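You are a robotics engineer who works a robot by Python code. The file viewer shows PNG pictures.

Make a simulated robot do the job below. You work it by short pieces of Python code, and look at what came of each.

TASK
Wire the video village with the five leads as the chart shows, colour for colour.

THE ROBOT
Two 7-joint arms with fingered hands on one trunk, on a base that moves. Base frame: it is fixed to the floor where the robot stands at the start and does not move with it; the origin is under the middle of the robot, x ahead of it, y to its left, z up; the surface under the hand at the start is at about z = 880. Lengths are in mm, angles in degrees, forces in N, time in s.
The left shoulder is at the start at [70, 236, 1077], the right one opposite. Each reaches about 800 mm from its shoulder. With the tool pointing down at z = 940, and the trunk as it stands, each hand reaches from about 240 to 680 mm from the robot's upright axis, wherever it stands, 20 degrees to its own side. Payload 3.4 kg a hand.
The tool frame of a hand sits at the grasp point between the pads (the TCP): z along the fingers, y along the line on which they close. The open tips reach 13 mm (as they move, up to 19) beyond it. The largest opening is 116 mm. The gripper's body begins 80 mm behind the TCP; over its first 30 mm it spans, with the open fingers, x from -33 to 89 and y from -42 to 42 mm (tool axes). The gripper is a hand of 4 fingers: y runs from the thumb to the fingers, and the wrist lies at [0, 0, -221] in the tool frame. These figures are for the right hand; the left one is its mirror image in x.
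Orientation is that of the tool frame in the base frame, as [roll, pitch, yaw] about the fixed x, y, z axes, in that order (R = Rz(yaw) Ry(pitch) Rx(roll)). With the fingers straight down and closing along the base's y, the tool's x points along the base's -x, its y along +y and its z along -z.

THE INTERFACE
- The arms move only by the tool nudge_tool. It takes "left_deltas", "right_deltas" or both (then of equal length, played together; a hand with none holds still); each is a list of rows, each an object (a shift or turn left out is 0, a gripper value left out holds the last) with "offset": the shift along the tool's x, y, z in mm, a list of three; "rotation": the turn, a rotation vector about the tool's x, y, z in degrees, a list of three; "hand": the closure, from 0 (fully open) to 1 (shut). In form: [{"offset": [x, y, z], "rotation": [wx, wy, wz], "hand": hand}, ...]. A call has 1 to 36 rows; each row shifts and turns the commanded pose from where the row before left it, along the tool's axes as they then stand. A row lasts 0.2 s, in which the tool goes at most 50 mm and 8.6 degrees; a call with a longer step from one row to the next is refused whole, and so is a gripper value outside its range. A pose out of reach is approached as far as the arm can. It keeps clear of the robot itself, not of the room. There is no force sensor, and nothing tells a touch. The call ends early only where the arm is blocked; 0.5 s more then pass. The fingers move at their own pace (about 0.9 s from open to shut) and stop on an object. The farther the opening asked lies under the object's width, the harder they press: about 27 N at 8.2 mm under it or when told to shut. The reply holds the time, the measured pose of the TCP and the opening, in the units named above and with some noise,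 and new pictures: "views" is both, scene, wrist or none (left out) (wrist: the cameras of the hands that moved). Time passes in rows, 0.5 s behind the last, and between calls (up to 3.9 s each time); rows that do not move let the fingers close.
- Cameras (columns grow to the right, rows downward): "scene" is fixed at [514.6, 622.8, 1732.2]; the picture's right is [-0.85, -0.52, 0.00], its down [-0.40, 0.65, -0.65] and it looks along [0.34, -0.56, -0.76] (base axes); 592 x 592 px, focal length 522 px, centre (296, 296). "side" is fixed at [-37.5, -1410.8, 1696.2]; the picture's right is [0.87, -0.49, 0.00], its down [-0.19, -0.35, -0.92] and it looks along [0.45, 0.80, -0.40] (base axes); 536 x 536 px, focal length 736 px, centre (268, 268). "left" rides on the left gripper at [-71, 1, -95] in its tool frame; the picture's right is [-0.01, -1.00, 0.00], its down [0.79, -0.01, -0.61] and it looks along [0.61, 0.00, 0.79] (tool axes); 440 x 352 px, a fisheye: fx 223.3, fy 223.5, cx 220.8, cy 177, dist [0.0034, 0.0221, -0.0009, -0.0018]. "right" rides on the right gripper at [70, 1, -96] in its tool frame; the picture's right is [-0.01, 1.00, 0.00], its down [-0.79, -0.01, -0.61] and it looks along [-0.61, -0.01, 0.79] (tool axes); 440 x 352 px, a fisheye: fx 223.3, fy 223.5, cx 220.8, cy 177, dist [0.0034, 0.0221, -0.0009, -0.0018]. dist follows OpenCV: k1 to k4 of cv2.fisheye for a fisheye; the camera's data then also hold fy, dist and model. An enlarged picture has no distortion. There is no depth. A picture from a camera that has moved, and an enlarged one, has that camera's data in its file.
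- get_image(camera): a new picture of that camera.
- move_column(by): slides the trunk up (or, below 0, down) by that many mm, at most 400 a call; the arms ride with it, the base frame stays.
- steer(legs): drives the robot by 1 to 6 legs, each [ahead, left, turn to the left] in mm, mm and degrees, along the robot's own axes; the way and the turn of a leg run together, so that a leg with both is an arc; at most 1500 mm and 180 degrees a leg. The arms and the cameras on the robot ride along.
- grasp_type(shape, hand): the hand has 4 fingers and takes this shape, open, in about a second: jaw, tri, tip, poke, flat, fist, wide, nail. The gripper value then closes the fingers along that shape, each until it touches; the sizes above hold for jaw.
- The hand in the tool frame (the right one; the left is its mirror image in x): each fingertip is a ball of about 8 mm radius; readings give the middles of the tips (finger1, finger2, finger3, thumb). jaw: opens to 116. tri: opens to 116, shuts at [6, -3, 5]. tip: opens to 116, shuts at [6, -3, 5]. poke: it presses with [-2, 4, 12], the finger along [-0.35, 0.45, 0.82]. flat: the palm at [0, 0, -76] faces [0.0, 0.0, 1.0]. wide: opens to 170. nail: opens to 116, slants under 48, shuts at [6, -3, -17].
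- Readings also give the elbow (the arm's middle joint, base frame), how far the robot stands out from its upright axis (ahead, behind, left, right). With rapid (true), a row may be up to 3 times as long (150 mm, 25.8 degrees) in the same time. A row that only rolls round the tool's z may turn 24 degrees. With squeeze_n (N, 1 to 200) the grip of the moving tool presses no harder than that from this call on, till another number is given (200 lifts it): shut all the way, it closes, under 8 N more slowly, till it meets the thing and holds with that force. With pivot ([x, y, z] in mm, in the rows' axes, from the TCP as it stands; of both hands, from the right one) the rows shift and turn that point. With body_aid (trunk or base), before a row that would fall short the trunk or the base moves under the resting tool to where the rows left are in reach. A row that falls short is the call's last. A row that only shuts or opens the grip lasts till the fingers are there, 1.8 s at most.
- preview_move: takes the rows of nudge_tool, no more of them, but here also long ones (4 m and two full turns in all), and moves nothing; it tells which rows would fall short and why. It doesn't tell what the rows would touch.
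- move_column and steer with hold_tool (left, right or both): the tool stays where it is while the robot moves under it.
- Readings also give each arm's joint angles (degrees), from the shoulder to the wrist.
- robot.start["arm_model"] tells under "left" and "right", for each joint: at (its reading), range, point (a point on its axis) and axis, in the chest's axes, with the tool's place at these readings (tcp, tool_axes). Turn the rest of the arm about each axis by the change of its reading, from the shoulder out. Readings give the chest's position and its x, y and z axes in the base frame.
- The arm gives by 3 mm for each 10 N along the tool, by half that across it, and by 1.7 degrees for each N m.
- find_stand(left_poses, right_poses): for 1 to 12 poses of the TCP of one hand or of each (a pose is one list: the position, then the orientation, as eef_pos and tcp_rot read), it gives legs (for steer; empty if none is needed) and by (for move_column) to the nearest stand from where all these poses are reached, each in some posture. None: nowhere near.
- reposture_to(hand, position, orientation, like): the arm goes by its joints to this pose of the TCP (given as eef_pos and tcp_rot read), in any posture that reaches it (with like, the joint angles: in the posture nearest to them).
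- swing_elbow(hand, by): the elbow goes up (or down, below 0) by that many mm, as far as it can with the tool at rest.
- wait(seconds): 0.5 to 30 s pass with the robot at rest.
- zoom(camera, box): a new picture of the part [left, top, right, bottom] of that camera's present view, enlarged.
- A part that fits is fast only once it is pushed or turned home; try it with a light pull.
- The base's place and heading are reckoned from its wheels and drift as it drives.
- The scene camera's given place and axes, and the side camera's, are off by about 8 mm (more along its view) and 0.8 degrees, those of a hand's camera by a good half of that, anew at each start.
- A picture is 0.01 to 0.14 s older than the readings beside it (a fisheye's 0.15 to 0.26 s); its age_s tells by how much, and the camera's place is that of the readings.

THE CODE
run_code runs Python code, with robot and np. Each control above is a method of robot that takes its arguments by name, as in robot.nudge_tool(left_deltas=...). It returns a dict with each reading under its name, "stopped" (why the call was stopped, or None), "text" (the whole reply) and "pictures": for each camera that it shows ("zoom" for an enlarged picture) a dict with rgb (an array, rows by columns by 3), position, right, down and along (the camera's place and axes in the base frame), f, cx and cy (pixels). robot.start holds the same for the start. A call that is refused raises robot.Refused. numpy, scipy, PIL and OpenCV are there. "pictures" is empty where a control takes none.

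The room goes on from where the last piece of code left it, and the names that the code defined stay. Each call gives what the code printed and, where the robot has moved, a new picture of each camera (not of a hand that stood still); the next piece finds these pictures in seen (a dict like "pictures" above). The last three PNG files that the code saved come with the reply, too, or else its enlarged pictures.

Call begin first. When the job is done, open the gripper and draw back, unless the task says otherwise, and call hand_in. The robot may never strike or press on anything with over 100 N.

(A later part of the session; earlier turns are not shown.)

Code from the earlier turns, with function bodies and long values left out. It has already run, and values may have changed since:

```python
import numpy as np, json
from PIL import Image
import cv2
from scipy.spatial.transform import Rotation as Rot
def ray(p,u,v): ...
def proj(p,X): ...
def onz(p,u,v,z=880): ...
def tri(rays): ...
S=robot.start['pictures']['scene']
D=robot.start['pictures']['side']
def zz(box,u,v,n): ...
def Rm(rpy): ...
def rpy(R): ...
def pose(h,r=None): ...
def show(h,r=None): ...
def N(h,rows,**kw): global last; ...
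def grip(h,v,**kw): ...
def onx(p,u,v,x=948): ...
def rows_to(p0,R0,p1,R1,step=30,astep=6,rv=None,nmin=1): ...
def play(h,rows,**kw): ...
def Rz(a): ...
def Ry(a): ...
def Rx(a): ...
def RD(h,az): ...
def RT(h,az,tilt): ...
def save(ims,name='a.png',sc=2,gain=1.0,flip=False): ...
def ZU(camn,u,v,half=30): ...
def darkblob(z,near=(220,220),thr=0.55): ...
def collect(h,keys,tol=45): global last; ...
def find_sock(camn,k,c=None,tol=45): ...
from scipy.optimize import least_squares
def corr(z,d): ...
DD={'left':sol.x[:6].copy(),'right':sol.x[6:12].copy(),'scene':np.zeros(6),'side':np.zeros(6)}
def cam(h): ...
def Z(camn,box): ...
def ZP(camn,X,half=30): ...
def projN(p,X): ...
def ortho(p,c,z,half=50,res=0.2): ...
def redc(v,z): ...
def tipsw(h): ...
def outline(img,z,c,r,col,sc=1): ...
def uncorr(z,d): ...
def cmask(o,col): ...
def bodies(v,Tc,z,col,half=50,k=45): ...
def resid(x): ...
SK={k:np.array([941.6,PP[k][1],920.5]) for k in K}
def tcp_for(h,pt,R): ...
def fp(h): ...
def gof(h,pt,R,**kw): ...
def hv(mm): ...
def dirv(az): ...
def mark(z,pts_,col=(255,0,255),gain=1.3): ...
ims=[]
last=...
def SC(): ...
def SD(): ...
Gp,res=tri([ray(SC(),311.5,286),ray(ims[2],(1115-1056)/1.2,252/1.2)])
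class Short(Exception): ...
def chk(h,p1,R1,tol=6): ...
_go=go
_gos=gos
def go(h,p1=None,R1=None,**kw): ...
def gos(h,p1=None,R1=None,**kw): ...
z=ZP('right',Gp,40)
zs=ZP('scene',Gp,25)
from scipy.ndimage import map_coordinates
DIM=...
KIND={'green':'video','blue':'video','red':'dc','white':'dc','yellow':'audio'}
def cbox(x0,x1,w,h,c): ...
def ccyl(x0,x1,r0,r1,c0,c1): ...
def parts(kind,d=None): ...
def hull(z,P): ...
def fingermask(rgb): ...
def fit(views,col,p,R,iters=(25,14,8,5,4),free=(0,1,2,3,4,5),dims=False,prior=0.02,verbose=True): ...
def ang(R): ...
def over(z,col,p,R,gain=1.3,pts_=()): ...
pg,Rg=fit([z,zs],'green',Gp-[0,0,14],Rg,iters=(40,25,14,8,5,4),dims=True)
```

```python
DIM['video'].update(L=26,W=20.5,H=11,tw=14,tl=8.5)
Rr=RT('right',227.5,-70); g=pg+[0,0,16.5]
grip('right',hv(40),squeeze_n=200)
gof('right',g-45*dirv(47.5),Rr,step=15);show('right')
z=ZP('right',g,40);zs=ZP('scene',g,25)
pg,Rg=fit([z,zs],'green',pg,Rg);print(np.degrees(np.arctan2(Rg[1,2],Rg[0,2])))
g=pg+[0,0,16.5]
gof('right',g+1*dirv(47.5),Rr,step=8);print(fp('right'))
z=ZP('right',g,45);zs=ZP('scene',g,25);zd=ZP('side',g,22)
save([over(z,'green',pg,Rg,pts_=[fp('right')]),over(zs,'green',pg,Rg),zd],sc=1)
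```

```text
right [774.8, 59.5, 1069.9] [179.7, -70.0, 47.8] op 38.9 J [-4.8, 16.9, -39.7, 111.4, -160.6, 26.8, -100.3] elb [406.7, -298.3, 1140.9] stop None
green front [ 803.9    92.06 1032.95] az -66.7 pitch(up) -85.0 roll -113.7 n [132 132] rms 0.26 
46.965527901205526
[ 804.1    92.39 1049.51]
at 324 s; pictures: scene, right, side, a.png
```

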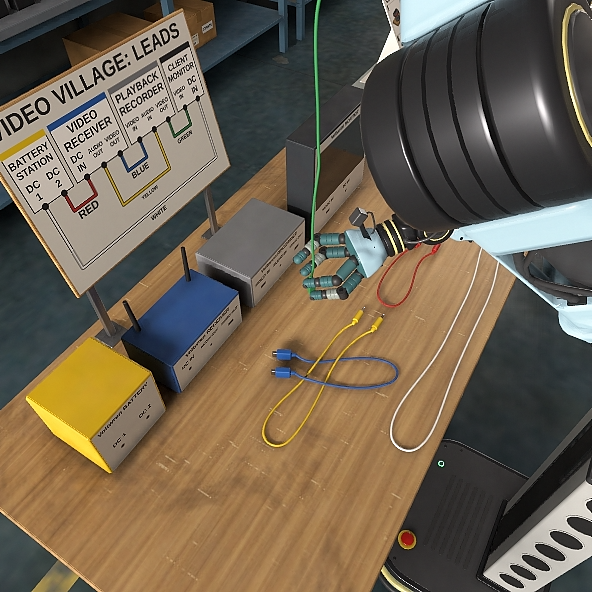

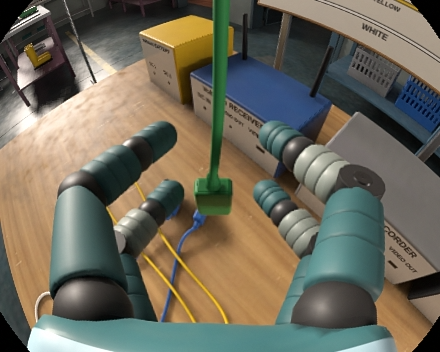

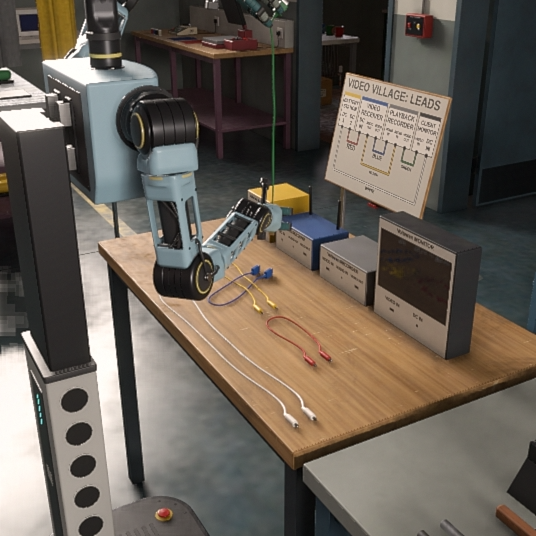

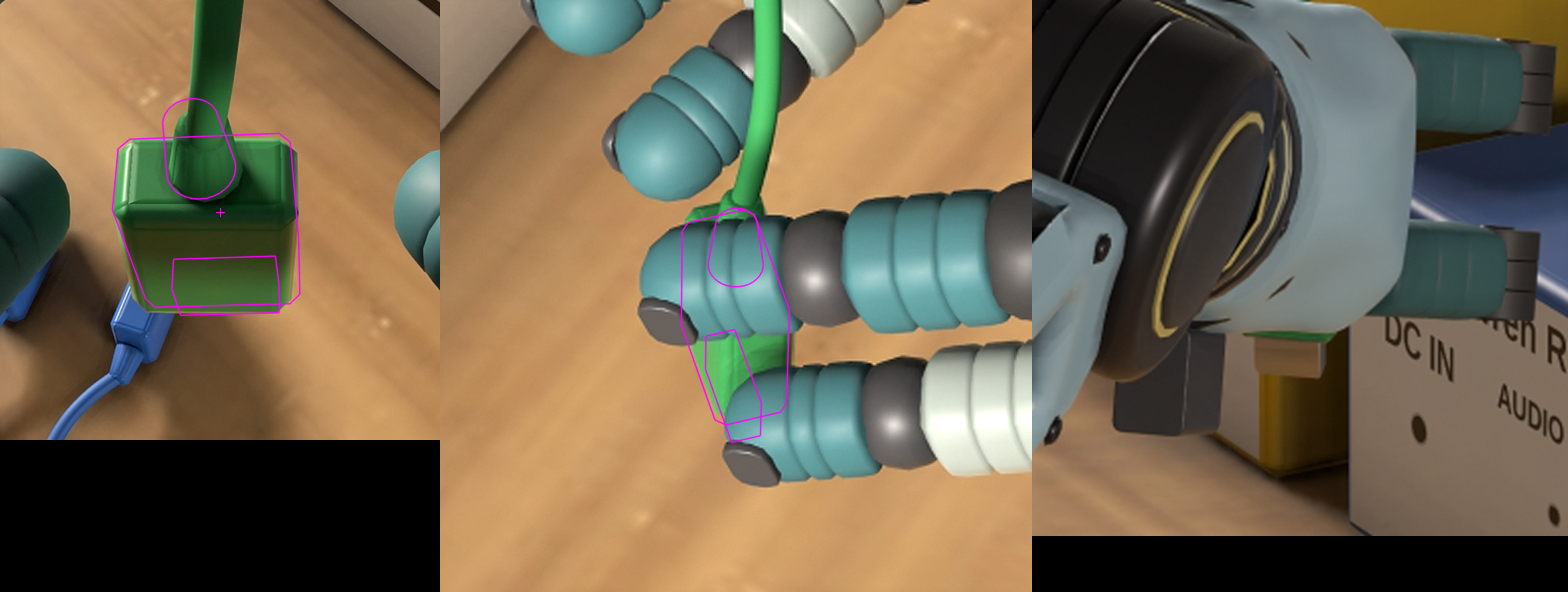

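```python
N('right',[{'offset':[0,-2.3,0]}])
N('right',[{'hand':hv(w)} for w in (36,32,28,25,22,19,16,13,11)]);print(last['right_opening'],last['right_fingertips'])
z=ZP('right',g,45);zs=ZP('scene',g,25);zd=ZP('side',g,22)
save([over(z,'green',pg,Rg,pts_=[fp('right')]),over(zs,'green',pg,Rg),zd],sc=1)
```

```text
14.1 [[18.9, 2.3, 1.2], [-18.9, 16.7, 3.6], [-19.1, -15.9, 4.1], [19.3, -9.2, 2.0]]
at 328 s; pictures: scene, right, side, a.png
```

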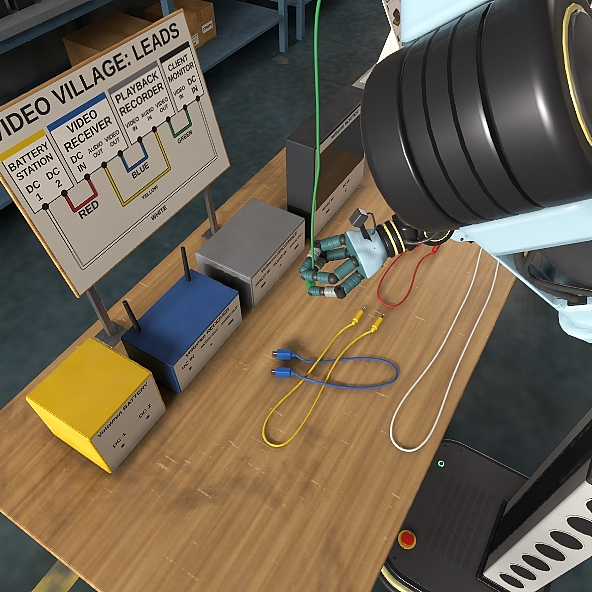

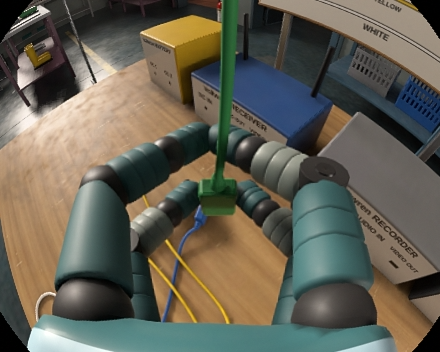

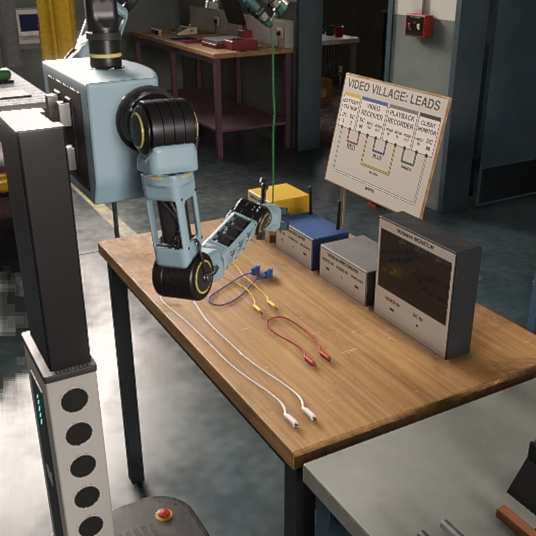

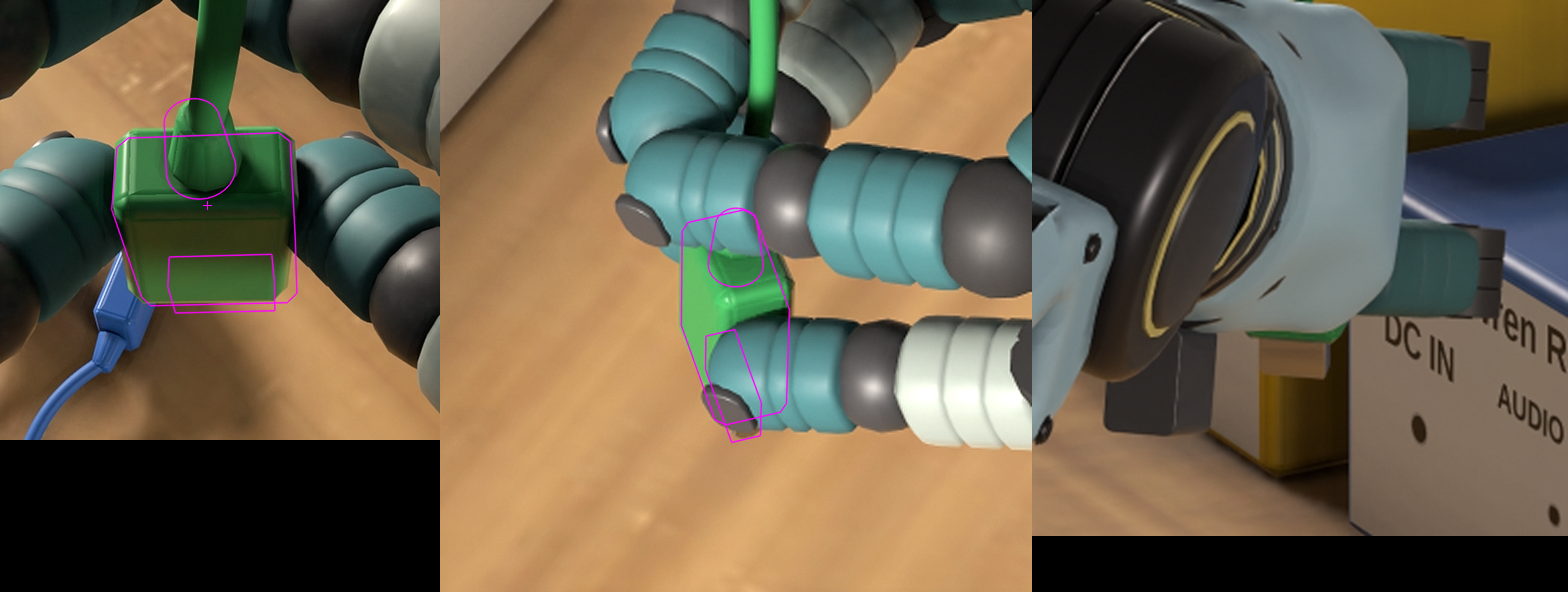

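```python
p,R=pose('right'); HP={}; pg,Rg=fit([z,zs],'green',pg,Rz(47.5)@Ry(90),free=(0,1,2,3)); Rg=Rz(47.5)@Ry(90)
HP['right']=(R.T@(pg-p),R.T@Rg);print(HP)
gos('left',[800,230,1430],RT('left',-10,30),n=18)
gos('right',[760,-20,1090],RT('right',227,-35),n=14);show('right')
gos('left',[800,250,1250],RT('left',-10,15),n=18);show('left')
gos('right',[770,-70,1090],RT('right',180,0),n=14);show('right')
```

```text
green front [ 803.87   92.48 1034.16] az 47.5 pitch(up) -90.0 roll -0.7 n [83 63] rms 0.21 
{'right': (array([-34.19,   1.12,   9.41]), array([[-0.94,  0.  ,  0.34],
       [-0.  , -1.  ,  0.  ],
       [ 0.34,  0.  ,  0.94]]))}
right [757.6, -20.8, 1089.2] [-179.8, -35.1, 46.9] op 11.8 J [7.3, 17.0, -34.1, 124.3, -157.3, 83.9, -92.4] elb [461.9, -302.5, 1146.5] stop None
left [799.6, 248.7, 1250.0] [-180.0, -14.9, -10.1] op 0.0 J [120.6, 66.2, -113.6, 119.7, -87.4, 77.0, 132.1] elb [529.3, 476.9, 1465.5] stop None
right [771.3, -69.7, 1089.0] [-179.8, 0.0, -0.1] op 11.8 J [45.4, 21.9, -55.8, 101.6, -129.1, 107.8, -29.6] elb [602.4, -316.1, 1233.0] stop None
at 344 s; pictures: scene, right, left, side
```

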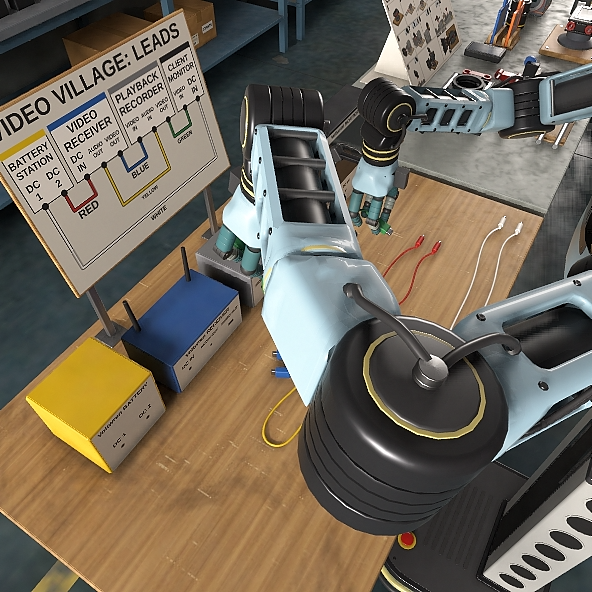

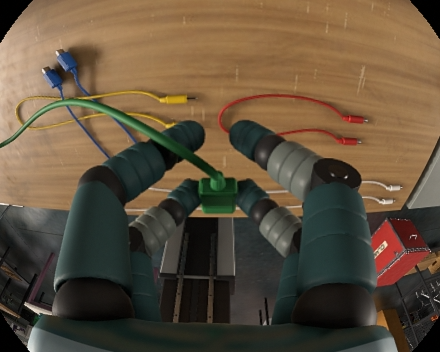

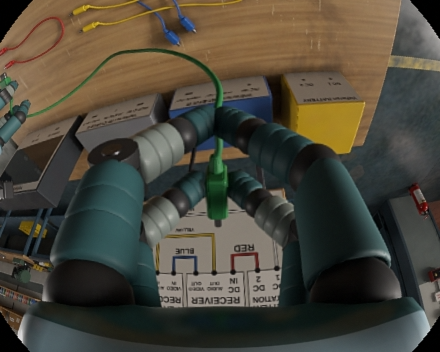

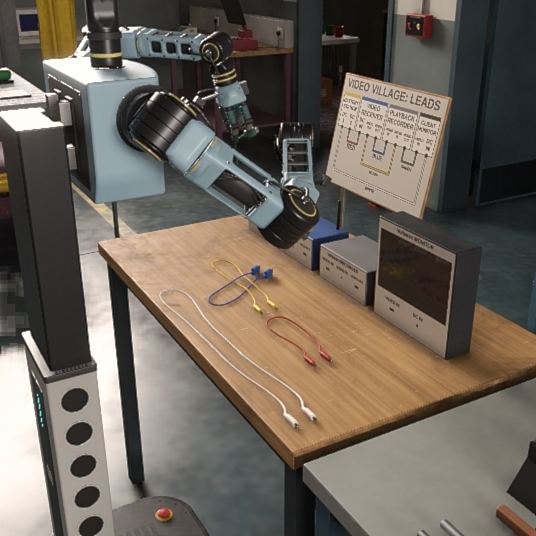

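```python
gos('right',[760,-90,1130],RT('right',180,0),n=8)
gos('left',[790,140,1120],RT('left',-10,0),n=16);show('left')
gos('right',[750,-90,1130],RT('right',130,10),n=12);show('right')
save([ZP('side',[770,0,1050],70),cam('right')],sc=1.5)
```

```text
left [791.6, 140.3, 1118.3] [179.5, -0.1, -9.9] op 0.0 J [102.3, 38.1, -116.4, 104.6, -84.8, 69.2, 143.5] elb [634.0, 382.2, 1443.8] stop None
right [749.7, -90.6, 1129.7] [179.6, 10.2, -50.3] op 11.7 J [57.3, 35.3, -63.0, 107.4, -104.1, 99.4, 25.2] elb [612.3, -373.1, 1289.4] stop None
at 356 s; pictures: scene, right, left, side, a.png
```

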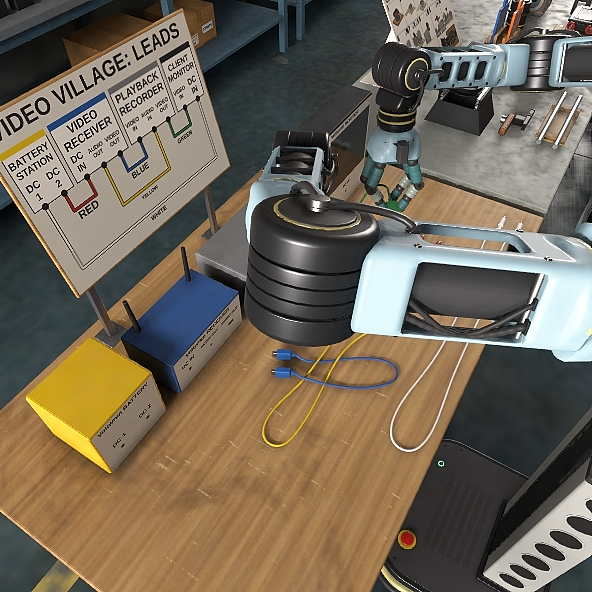

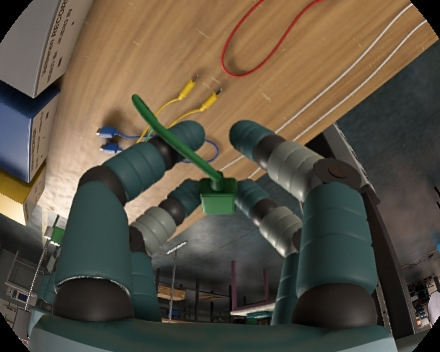

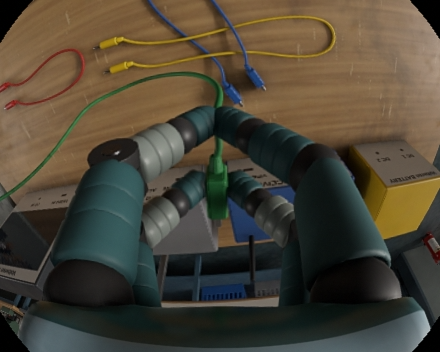

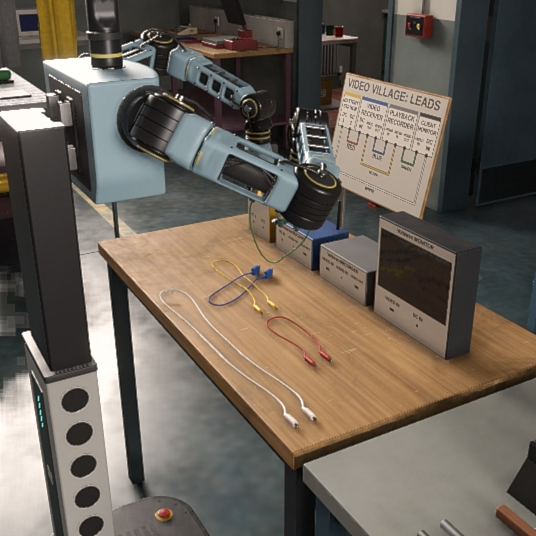

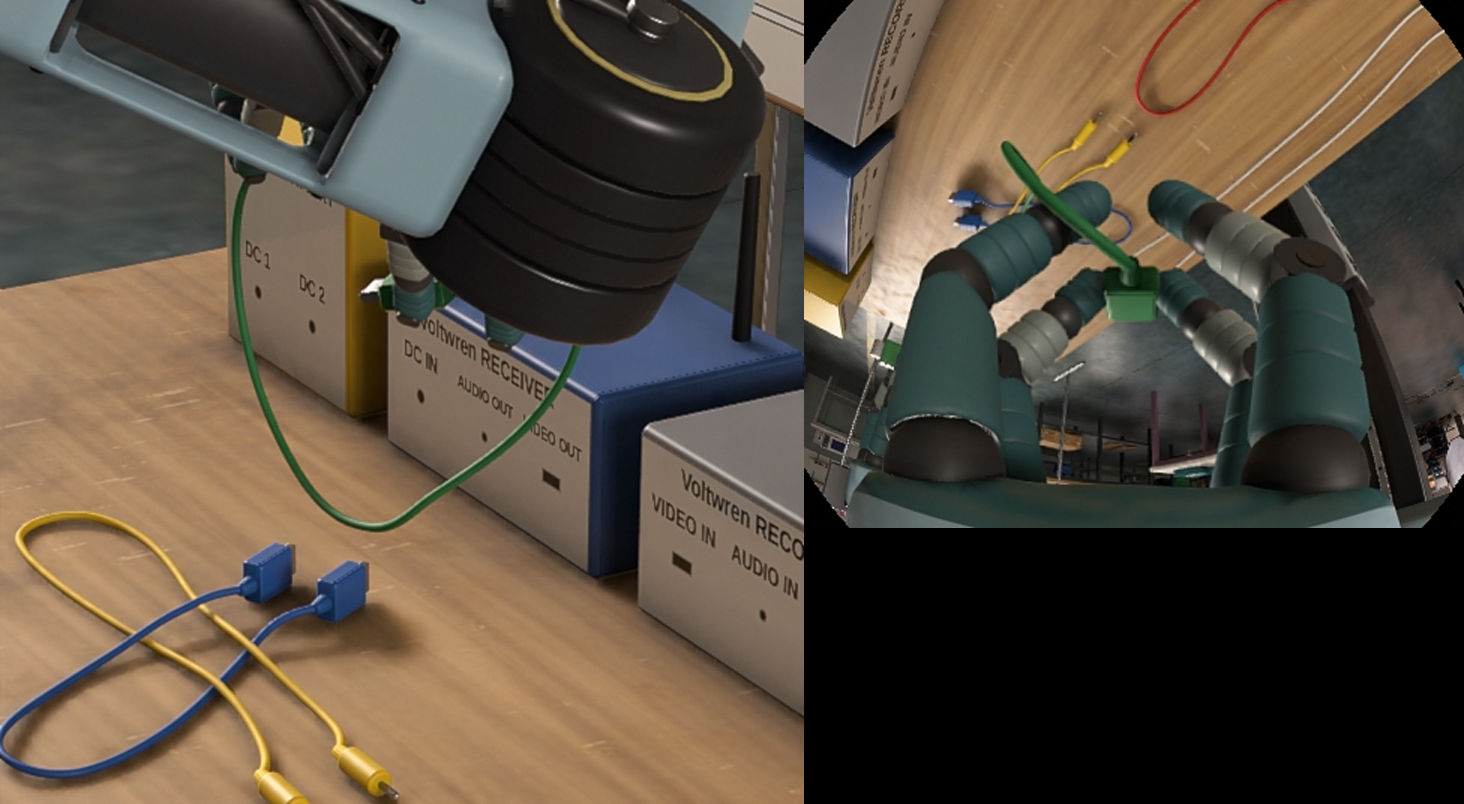

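```python
gos('right',[770,-110,1120],RT('right',65,20),n=14);show('right')
c1=cam('right')
gos('right',[800,-130,1100],RT('right',0,20),n=14);show('right')
save([c1,cam('right'),cam('left')],sc=1.3)
```

```text
right [770.6, -111.2, 1119.3] [-179.7, 20.0, -115.0] op 11.7 J [43.3, 47.1, -53.1, 119.3, -115.0, 83.2, 83.9] elb [559.3, -420.4, 1271.1] stop None
right [800.2, -127.6, 1101.3] [179.8, 19.8, -179.7] op 11.7 J [38.5, 36.2, -53.2, 118.1, -143.4, 97.4, 148.6] elb [565.5, -379.4, 1233.3] stop None
at 371 s; pictures: scene, right, side, a.png
```

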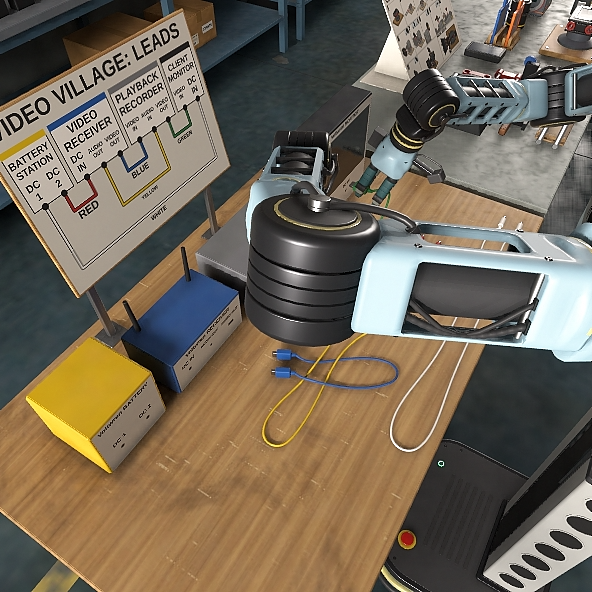

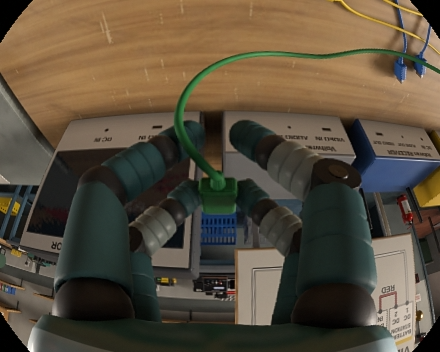

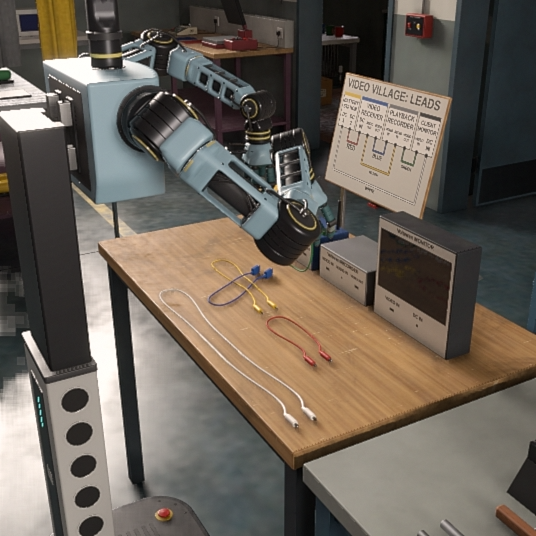

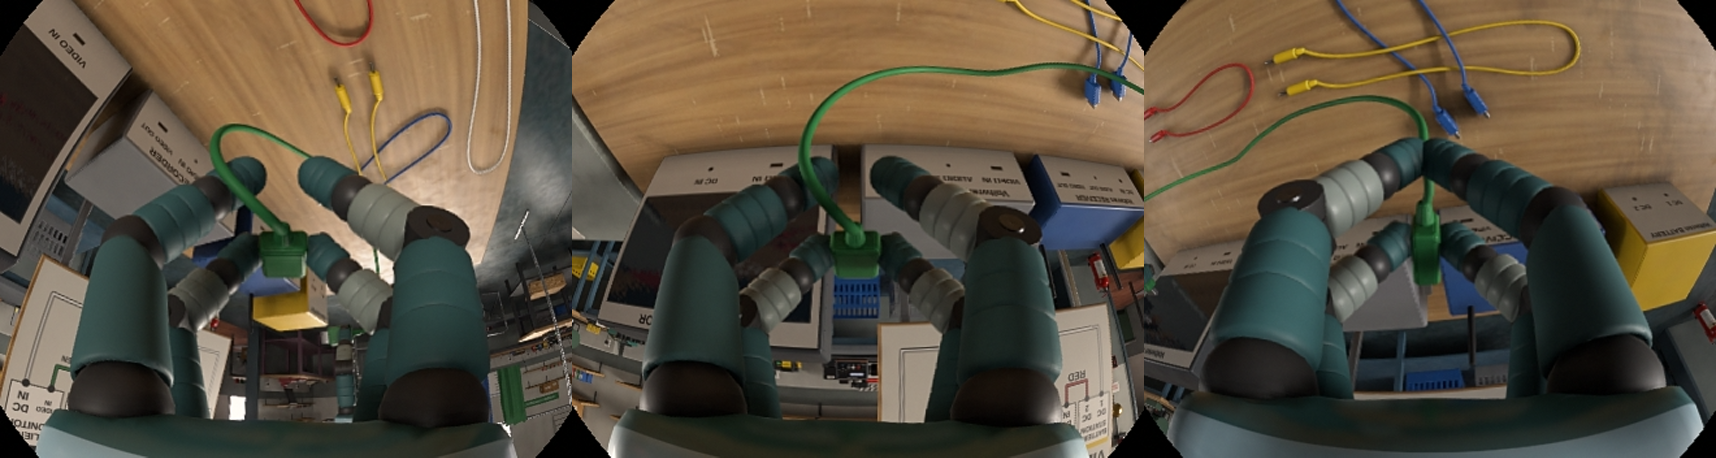

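```python
def plug(h):
    p,R=pose(h); return p+R@HP[h][0],R@HP[h][1]
def tool_for(h,pf,Rp=np.eye(3)):
    R=Rp@HP[h][1].T; return np.array(pf,float)-R@HP[h][0],R
print(plug('right'))
HP['right']=(HP['right'][0],HP['right'][1]@(Rx(180) if plug('right')[1][2,2]<0 else np.eye(3)));print(plug('right'))
last=robot.move_column(by=-110)
gos('left',[820,60,1020],RT('left',-80,35),n=16);show('left')
gos('right',*tool_for('right',SK['monV']+[-50,0,30]),n=14)
gos('right',*tool_for('right',SK['monV']+[-35,0,0]),n=8);show('right')
pg,Rg=plug('right')
vw=[ZP('right',pg,45),ZP('scene',pg+[10,0,0],25),ZP('side',pg+[10,0,0],22)]
save([over(v,'green',pg,Rg,pts_=[SK['monV']]) for v in vw],sc=1)
```

```text
(array([ 835.55, -126.26, 1104.03]), array([[ 1.  ,  0.  , -0.  ],
       [ 0.  , -1.  ,  0.01],
       [-0.  , -0.01, -1.  ]]))
(array([ 835.55, -126.26, 1104.03]), array([[ 1.  , -0.  ,  0.  ],
       [ 0.  ,  1.  , -0.01],
       [-0.  ,  0.01,  1.  ]]))
left [820.9, 60.5, 1019.4] [180.0, -34.6, -79.7] op 0.0 J [88.6, 46.2, -104.9, 103.1, -76.9, 43.4, 58.4] elb [611.4, 414.4, 1287.2] stop None
right [871.4, -224.6, 915.8] [-179.7, 19.7, -180.0] op 11.7 J [35.7, 42.2, -49.9, 97.4, -140.2, 77.2, 131.8] elb [546.2, -402.8, 1132.1] stop None
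at 387 s; pictures: scene, right, left, side, a.png
```

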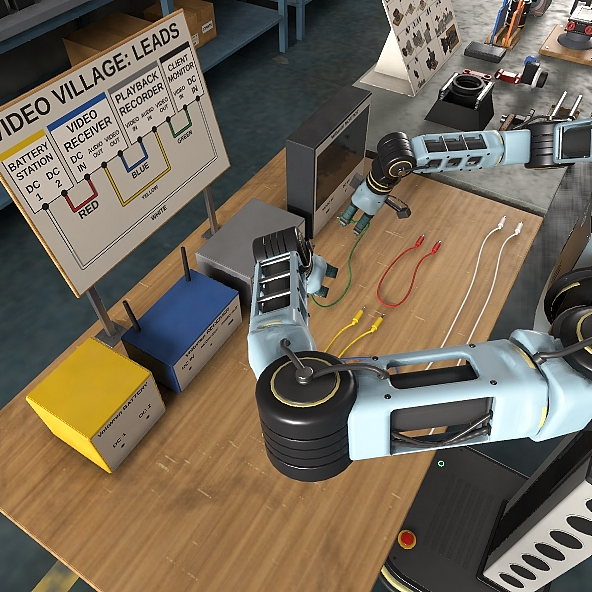

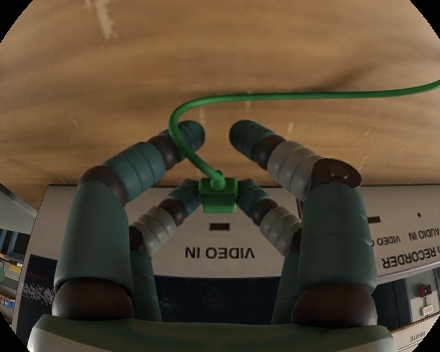

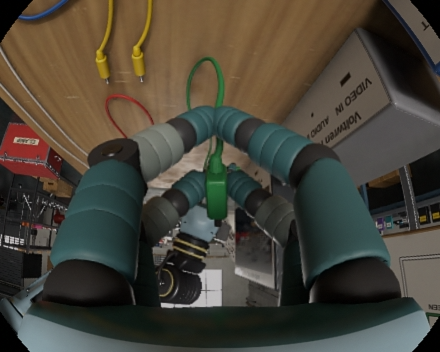

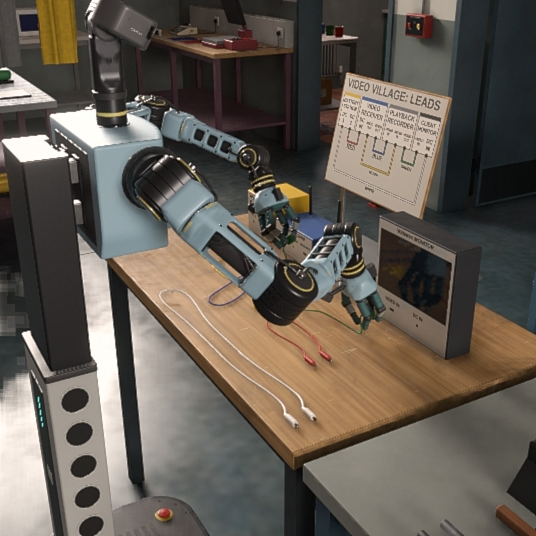

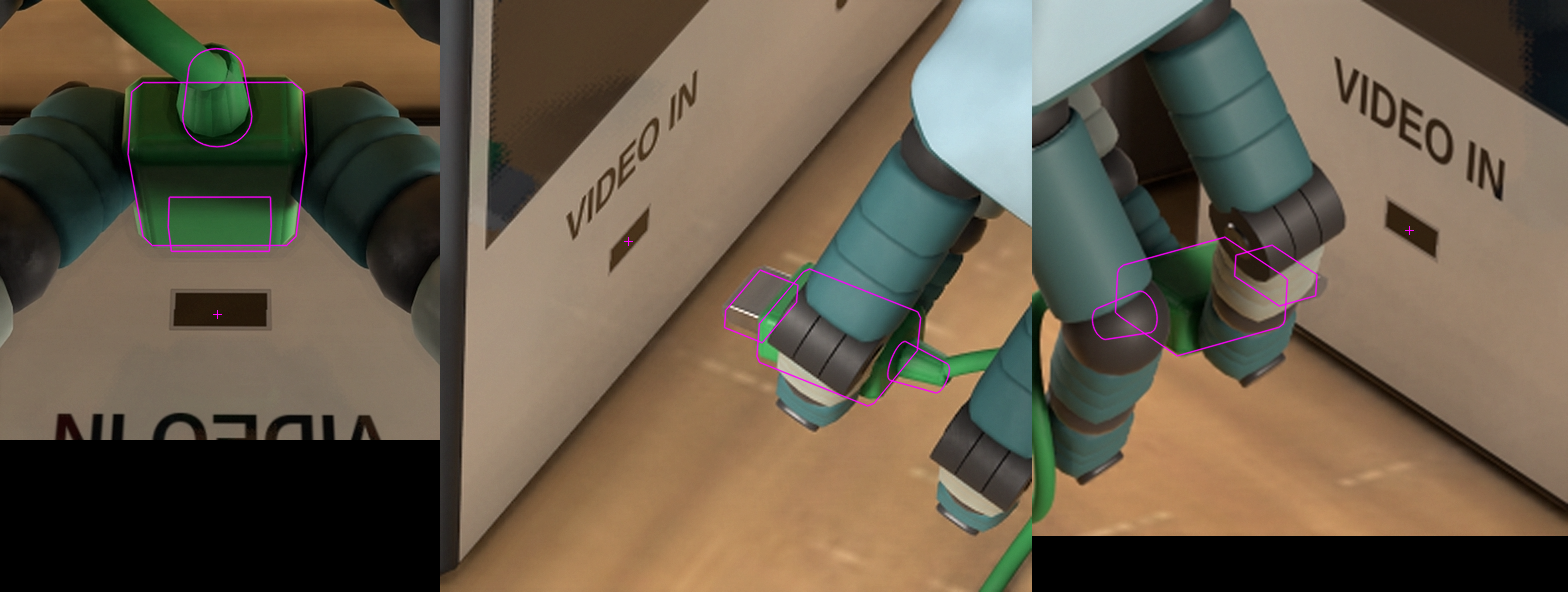

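```python
gos('left',[865,-40,988],RT('left',-85,70),n=16);show('left')
def sockuv(z,k,tol=40):
    pu=proj(z,SK[k]); g=cv2.GaussianBlur(z['rgb'].astype(np.float32).mean(2),(0,0),0.8)
    w,h=(16.3,6.1) if 'V' in k else ((5,5) if k.endswith('A') else (7.1,7.1))
    if 'V' in k: loc=np.array([[0,a*w/2,b*h/2] for a,b in((1,1),(1,-1),(-1,-1),(-1,1))])
    else: loc=np.array([[0,w/2*np.cos(t),w/2*np.sin(t)] for t in np.linspace(0,6.283,24,endpoint=False)])
    q=np.stack(projN(z,SK[k]+loc),1); A=cv2.contourArea(q.astype(np.float32))
    q2=np.stack(projN(z,SK[k]+loc*1.0+np.sign(loc)*2.5),1); mm=np.zeros(g.shape,np.uint8); cv2.polylines(mm,[q2.astype(np.int32)],True,1,3)
    bg=np.percentile(g[mm>0],60); m=(g<bg*0.62).astype(np.uint8)
    n,lab,st,ce=cv2.connectedComponentsWithStats(m)
    cand=sorted([(np.hypot(*(ce[i]+.5-pu)),ce[i]+0.5,st[i][4]/A) for i in range(1,n) if 0.8<st[i][4]/A<1.3],key=lambda t:t[0])
    if not cand or cand[0][0]>tol: return None
    return cand[0][1]
def reg(z,k,uv=None):
    uv=sockuv(z,k) if uv is None else uv
    if uv is None: print('no socket'); return z,None
    o,d=ray(z,*uv); sh=(SK[k]-o)-d*((SK[k]-o)@d); z=dict(z); z['position']=z['position']+sh; return z,sh
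vw=[ZP('right',pg,45),ZP('scene',pg+[10,0,0],25),ZP('left',pg+[15,0,0],30)]
rg=[reg(v,'monV') for v in vw];print([r[1] for r in rg]);vw=[r[0] for r in rg]
pg2,Rg2=fit(vw,'green',pg,Rg,iters=(12,8,5,4))
save([over(v,'green',pg2,Rg2,pts_=[SK['monV']])[::(1 if i==1 else -1),::(1 if i==1 else -1)] for i,v in enumerate(vw)],sc=1.2)
```

```text
left [865.9, -40.9, 985.9] [-179.8, -70.2, -84.9] op 0.0 J [52.9, 29.0, -75.2, 71.7, -43.8, 41.1, 1.2] elb [614.3, 345.2, 1153.6] stop None
no socket
[array([ 0.03, -0.55,  0.1 ]), array([ 0.09,  0.29, -0.25]), None]
green front [ 907.46 -223.98  918.61] az 4.0 pitch(up) 1.5 roll 7.8 n [72 55 50] rms 0.37
at 391 s; pictures: scene, left, side, a.png
```

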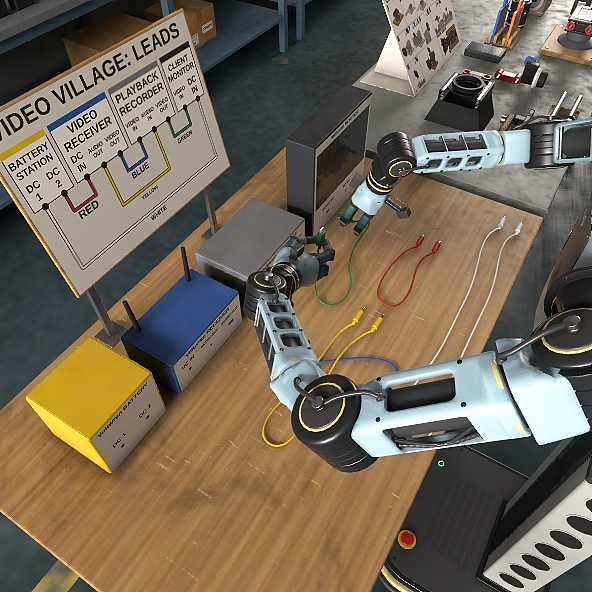

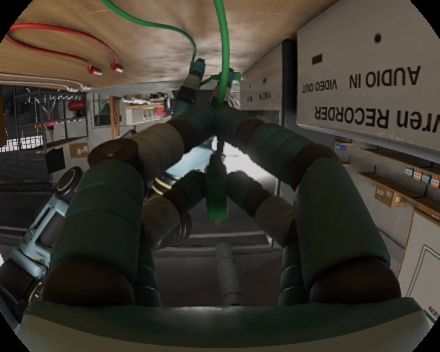

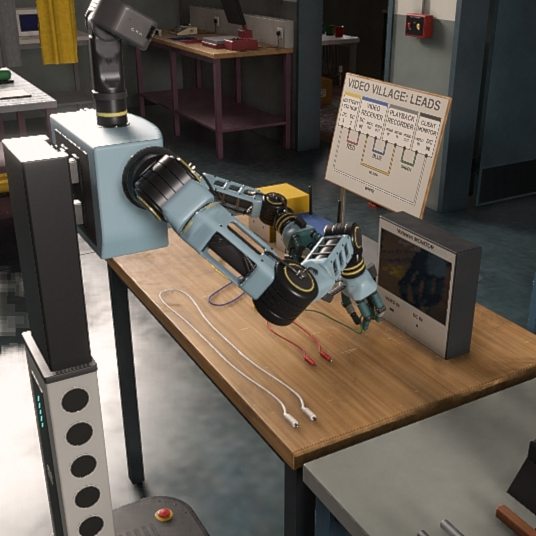

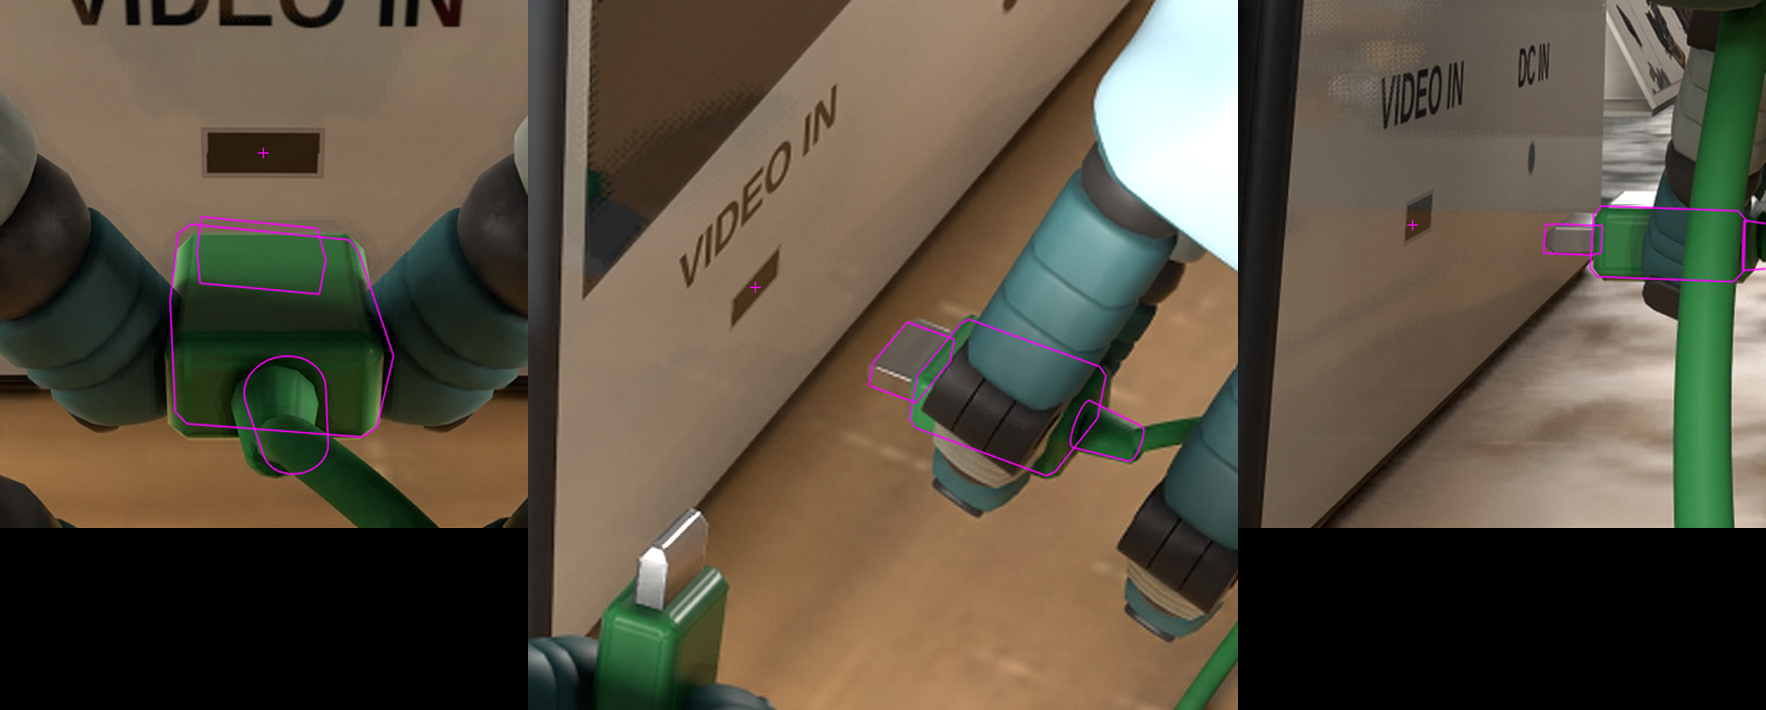

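```python
ims=[]
for i,v in enumerate(vw):
    m=cmask(v['rgb'],'green');fm=fingermask(v['rgb']); im=(v['rgb']*0.7).astype(np.uint8); im[m,1]=255; im[fm,2]=255; ims.append(im)
save(ims,sc=1)
```

```text
at 391 s; pictures: a.png
```

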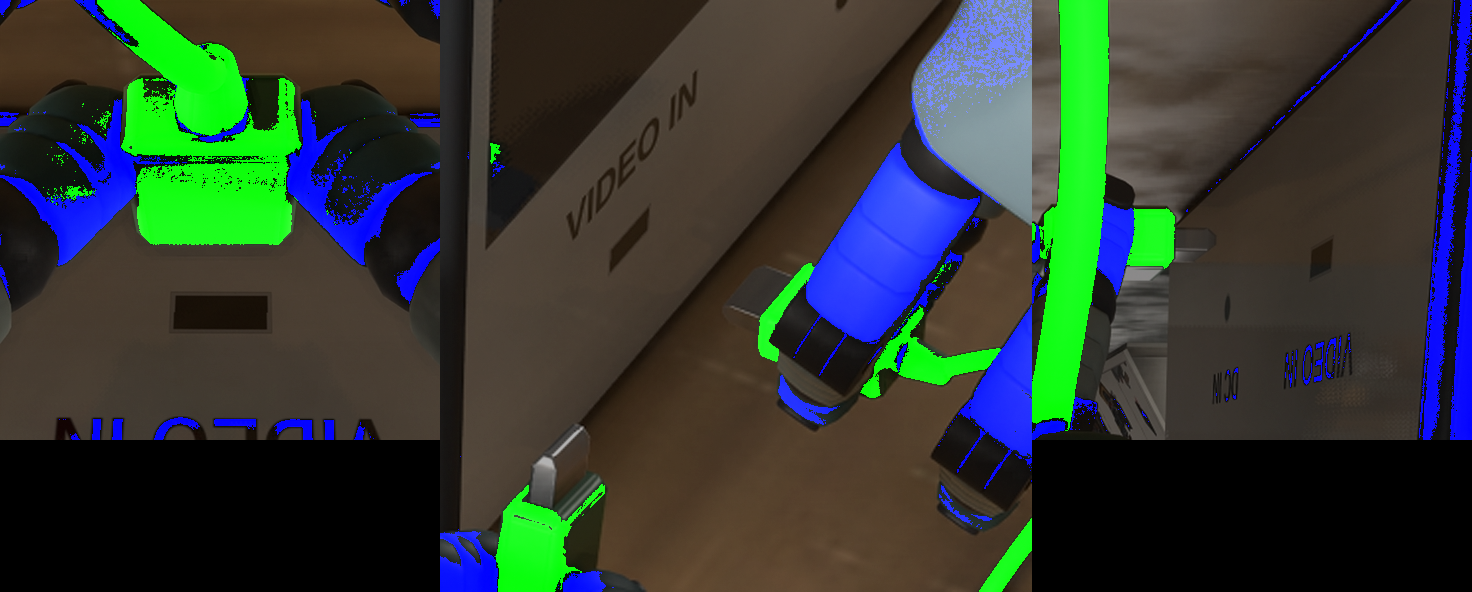

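```python
def sockshape(k,s=1.0):
    w,h=(16.3,6.1) if 'V' in k else ((5,5) if k.endswith('A') else (7.1,7.1))
    if 'V' in k: return np.array([[0,a*(w/2+s),b*(h/2+s)] for a,b in((1,1),(1,-1),(-1,-1),(-1,1))])
    return np.array([[0,(w/2+s)*np.cos(t),(w/2+s)*np.sin(t)] for t in np.linspace(0,6.283,24,endpoint=False)])
def sockuv(z,k,tol=45):
    pu=proj(z,SK[k]); g=cv2.GaussianBlur(z['rgb'].astype(np.float32).mean(2),(0,0),0.8)
    q=np.stack(projN(z,SK[k]+sockshape(k,0)),1)-pu; q2=np.stack(projN(z,SK[k]+sockshape(k,1.8)),1)-pu
    r=int(np.abs(q2).max()+3); n=2*r+1
    def fill(q):
        m=np.zeros((n*4,n*4),np.uint8); cv2.fillPoly(m,[np.round(((q+r+.5)*4-.5)*16).astype(np.int32)],255,cv2.LINE_8,4); return cv2.resize(m,(n,n),interpolation=cv2.INTER_AREA).astype(np.float32)/255
    a,b=fill(q),fill(q2)
    cc=cv2.matchTemplate(g,1-a,cv2.TM_CCOEFF_NORMED,mask=(b>0.5).astype(np.float32)); cc=np.nan_to_num(cc,nan=-1,posinf=-1,neginf=-1)
    yy,xx=np.mgrid[:cc.shape[0],:cc.shape[1]]; cc[np.hypot(xx+r+.5-pu[0],yy+r+.5-pu[1])>tol]=-1
    y,x=np.unravel_index(np.argmax(cc),cc.shape)
    if cc[y,x]<0.8 or not(0<y<cc.shape[0]-1 and 0<x<cc.shape[1]-1): return None
    sp=lambda l,c,r_:float(np.clip(0.5*(l-r_)/(l-2*c+r_-1e-9),-.5,.5))
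    return np.array([x+sp(*cc[y,x-1:x+2])+r+.5,y+sp(*cc[y-1:y+2,x])+r+.5])
def wire(kind):
    d=DIM[kind];L,W,H=d['L'],d['W']/2,d['H']/2;tl,w,h=d['tl'],d['tw']/2,d['th']/2
    if kind=='video':
        E=[]
        for x in (0,tl-1): E.append([[x,w,h],[x,-w,h],[x,-w,-h],[x,w,-h],[x,w,h]])
        for a in(1,-1):
            for b in (1,-1): E.append([[0,a*w,b*h],[tl-1,a*w,b*h]])
        return [np.array(e,float) for e in E[1:]]
    return []
def view(z,col,p,R,k=None,half=None,gain=1.3,size=560,cen=None,flip=None):
    # crop round the plug and draw thin overlay at high resolution
    cen=p+R[:,0]*2 if cen is None else cen
    H=z['rgb'].shape[0]; c=proj(z,cen); hp=H/2 if half is None else half*z['f']/((cen-z['position'])@z['along'])
    s=size/(2*hp); z2=dict(z,f=z['f']*s,cx=(z['cx']-c[0]+hp)*s,cy=(z['cy']-c[1]+hp)*s)
    M=np.array([[s,0,(0.5-c[0]+hp)*s-0.5],[0,s,(0.5-c[1]+hp)*s-0.5]])
    im=cv2.warpAffine(np.clip(z['rgb']*gain,0,255).astype(np.uint8),M,(size,size),flags=cv2.INTER_CUBIC)
    def poly(q,colr,closed=True): cv2.polylines(im,[np.round((q-.5)*16).astype(np.int32)],closed,colr,1,cv2.LINE_AA,4)
    if col:
        for P in parts(KIND[col])[:2]: poly(hull(z2,p+P@R.T)[0],(255,0,255))
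    if k: poly(np.stack(projN(z2,SK[k]+sockshape(k,0)),1),(0,255,255))
    if flip is None: flip=z['down'][2]>0
    im=np.ascontiguousarray(im[::-1,::-1]) if flip else im
    sg=-1 if flip else 1; o=np.array([45.,size-45.])
    for j,cl in enumerate([(255,60,60),(60,255,60),(90,160,255)]):
        e=(proj(z2,cen+np.eye(3)[j])-proj(z2,cen))*sg
        cv2.putText(im,'%s %+.1f %+.1f'%('xyz'[j],e[0],e[1]),(4,size-40+16*j),cv2.FONT_HERSHEY_SIMPLEX,0.45,(255,255,255),1,cv2.LINE_AA)
    return im
rg=[reg(v,'monV') for v in vw];print([r[1] for r in rg]);vw=[r[0] for r in rg]
pg,Rg=plug('right');print(pg,ang(Rg))
save([view(v,'green',pg,Rg,'monV',half=28,cen=pg+[8,0,0]) for v in vw],sc=1)
```

```text
[array([0.02, 0.13, 0.05]), array([ 0.04,  0.05, -0.03]), array([ 1.09,  0.5 , -1.22])]
[ 906.76 -223.81  918.26] (np.float64(-0.20521156813149566), np.float64(-0.2989883966502232), np.float64(-0.06488884512240839))
at 391 s; pictures: a.png
```

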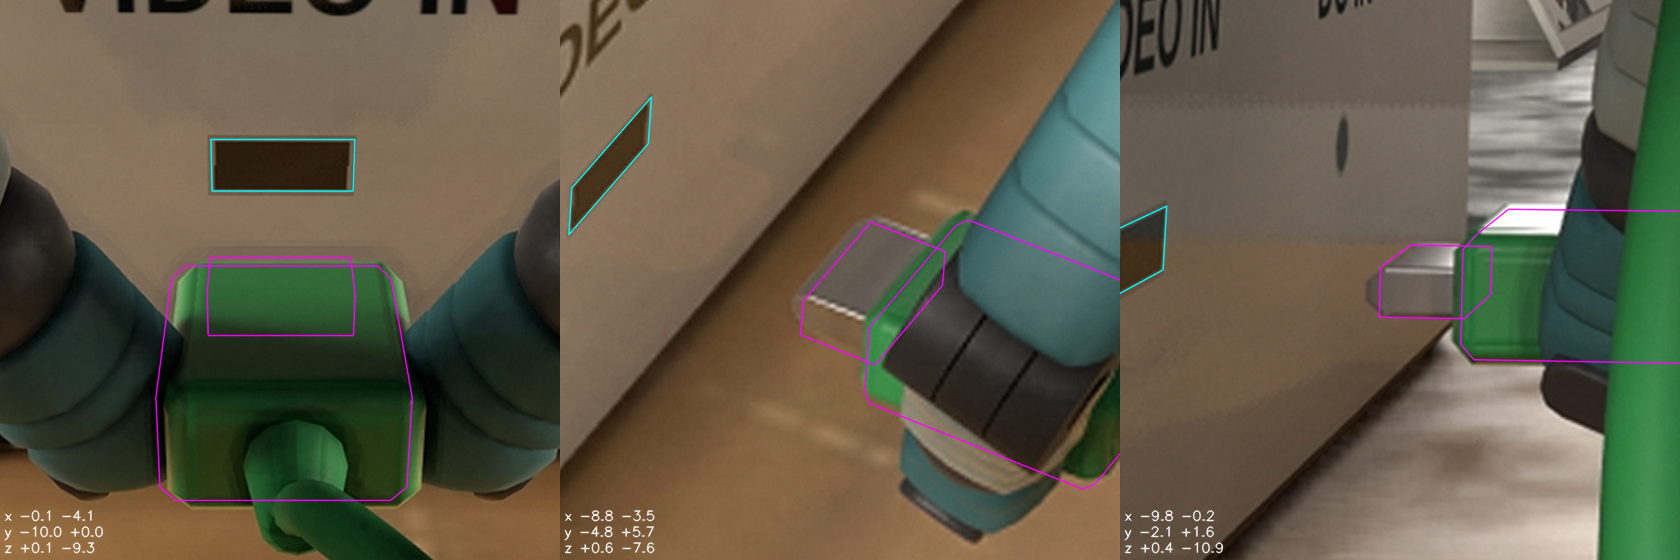

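```python
EST={'right':[pg+[0.8,-0.8,0],Rg.copy()]}
def mv(h,d,rot=(0,0,0),step=4,**kw):
    # shift by d (base axes) and turn by rot (base axes, about the plug's front); carries the estimate along
    p,R=pose(h); d=np.array(d,float); rot=np.array(rot,float); dR=Rot.from_rotvec(rot,degrees=True).as_matrix()
    piv=EST[h][0] if h in EST else p
    p1=piv+d+dR@(p-piv)
    rows=rows_to(p,R,p1,dR@R,step,2)
    r=play(h,rows,**kw)
    if h in EST: EST[h]=[EST[h][0]+d,dR@EST[h][1]]
    print('moved',h,pose(h)[0]-p,'asked',p1-p,'rot',last[h+'_tcp_rot'],'op',last[h+'_opening'])
    return r
REG={}
def look(h,col,k,cams,half=22,name='a.png',size=560,gain=1.3,fresh=True):
    global vw
    p,R=EST[h]; vw=[]; cen=(p+[9,0,0]+SK[k])/2-[4,0,0]
    for cn in cams:
        z=ZP(cn,cen,{'scene':25,'side':22}.get(cn,42 if cn==h else 30))
        z2,sh=reg(z,k) if (fresh or (cn,k) not in REG) else (z,None)
        if sh is not None and cn!=h: REG[(cn,k)]=sh
        elif sh is None and (cn,k) in REG: z2=dict(z,position=z['position']+REG[(cn,k)])
        print(cn,sh); vw.append(z2)
    print('est',p-SK[k],np.round(ang(R),1))
    Image.fromarray(np.hstack([view(v,col,p,R,k,half=half,cen=cen,size=size,gain=gain) for v in vw])).save(name)
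DIM['video'].update(tl=9,W=21)
t=SK['monV']-[12,0,0]
mv('right',t-EST['right'][0])
look('right','green','monV',['right','scene','left'])
```

```text
moved right [21.2  1.   3.1] asked [22.04  0.17  2.24] rot [-179.8, 19.6, -180.0] op 11.7
no socket
right None
scene [ 0.21  0.55 -0.46]
left [ 1.19  0.38 -0.22]
est [-12.   0.   0.] [-0.2 -0.3 -0.1]
at 392 s; pictures: scene, right, side, a.png
```

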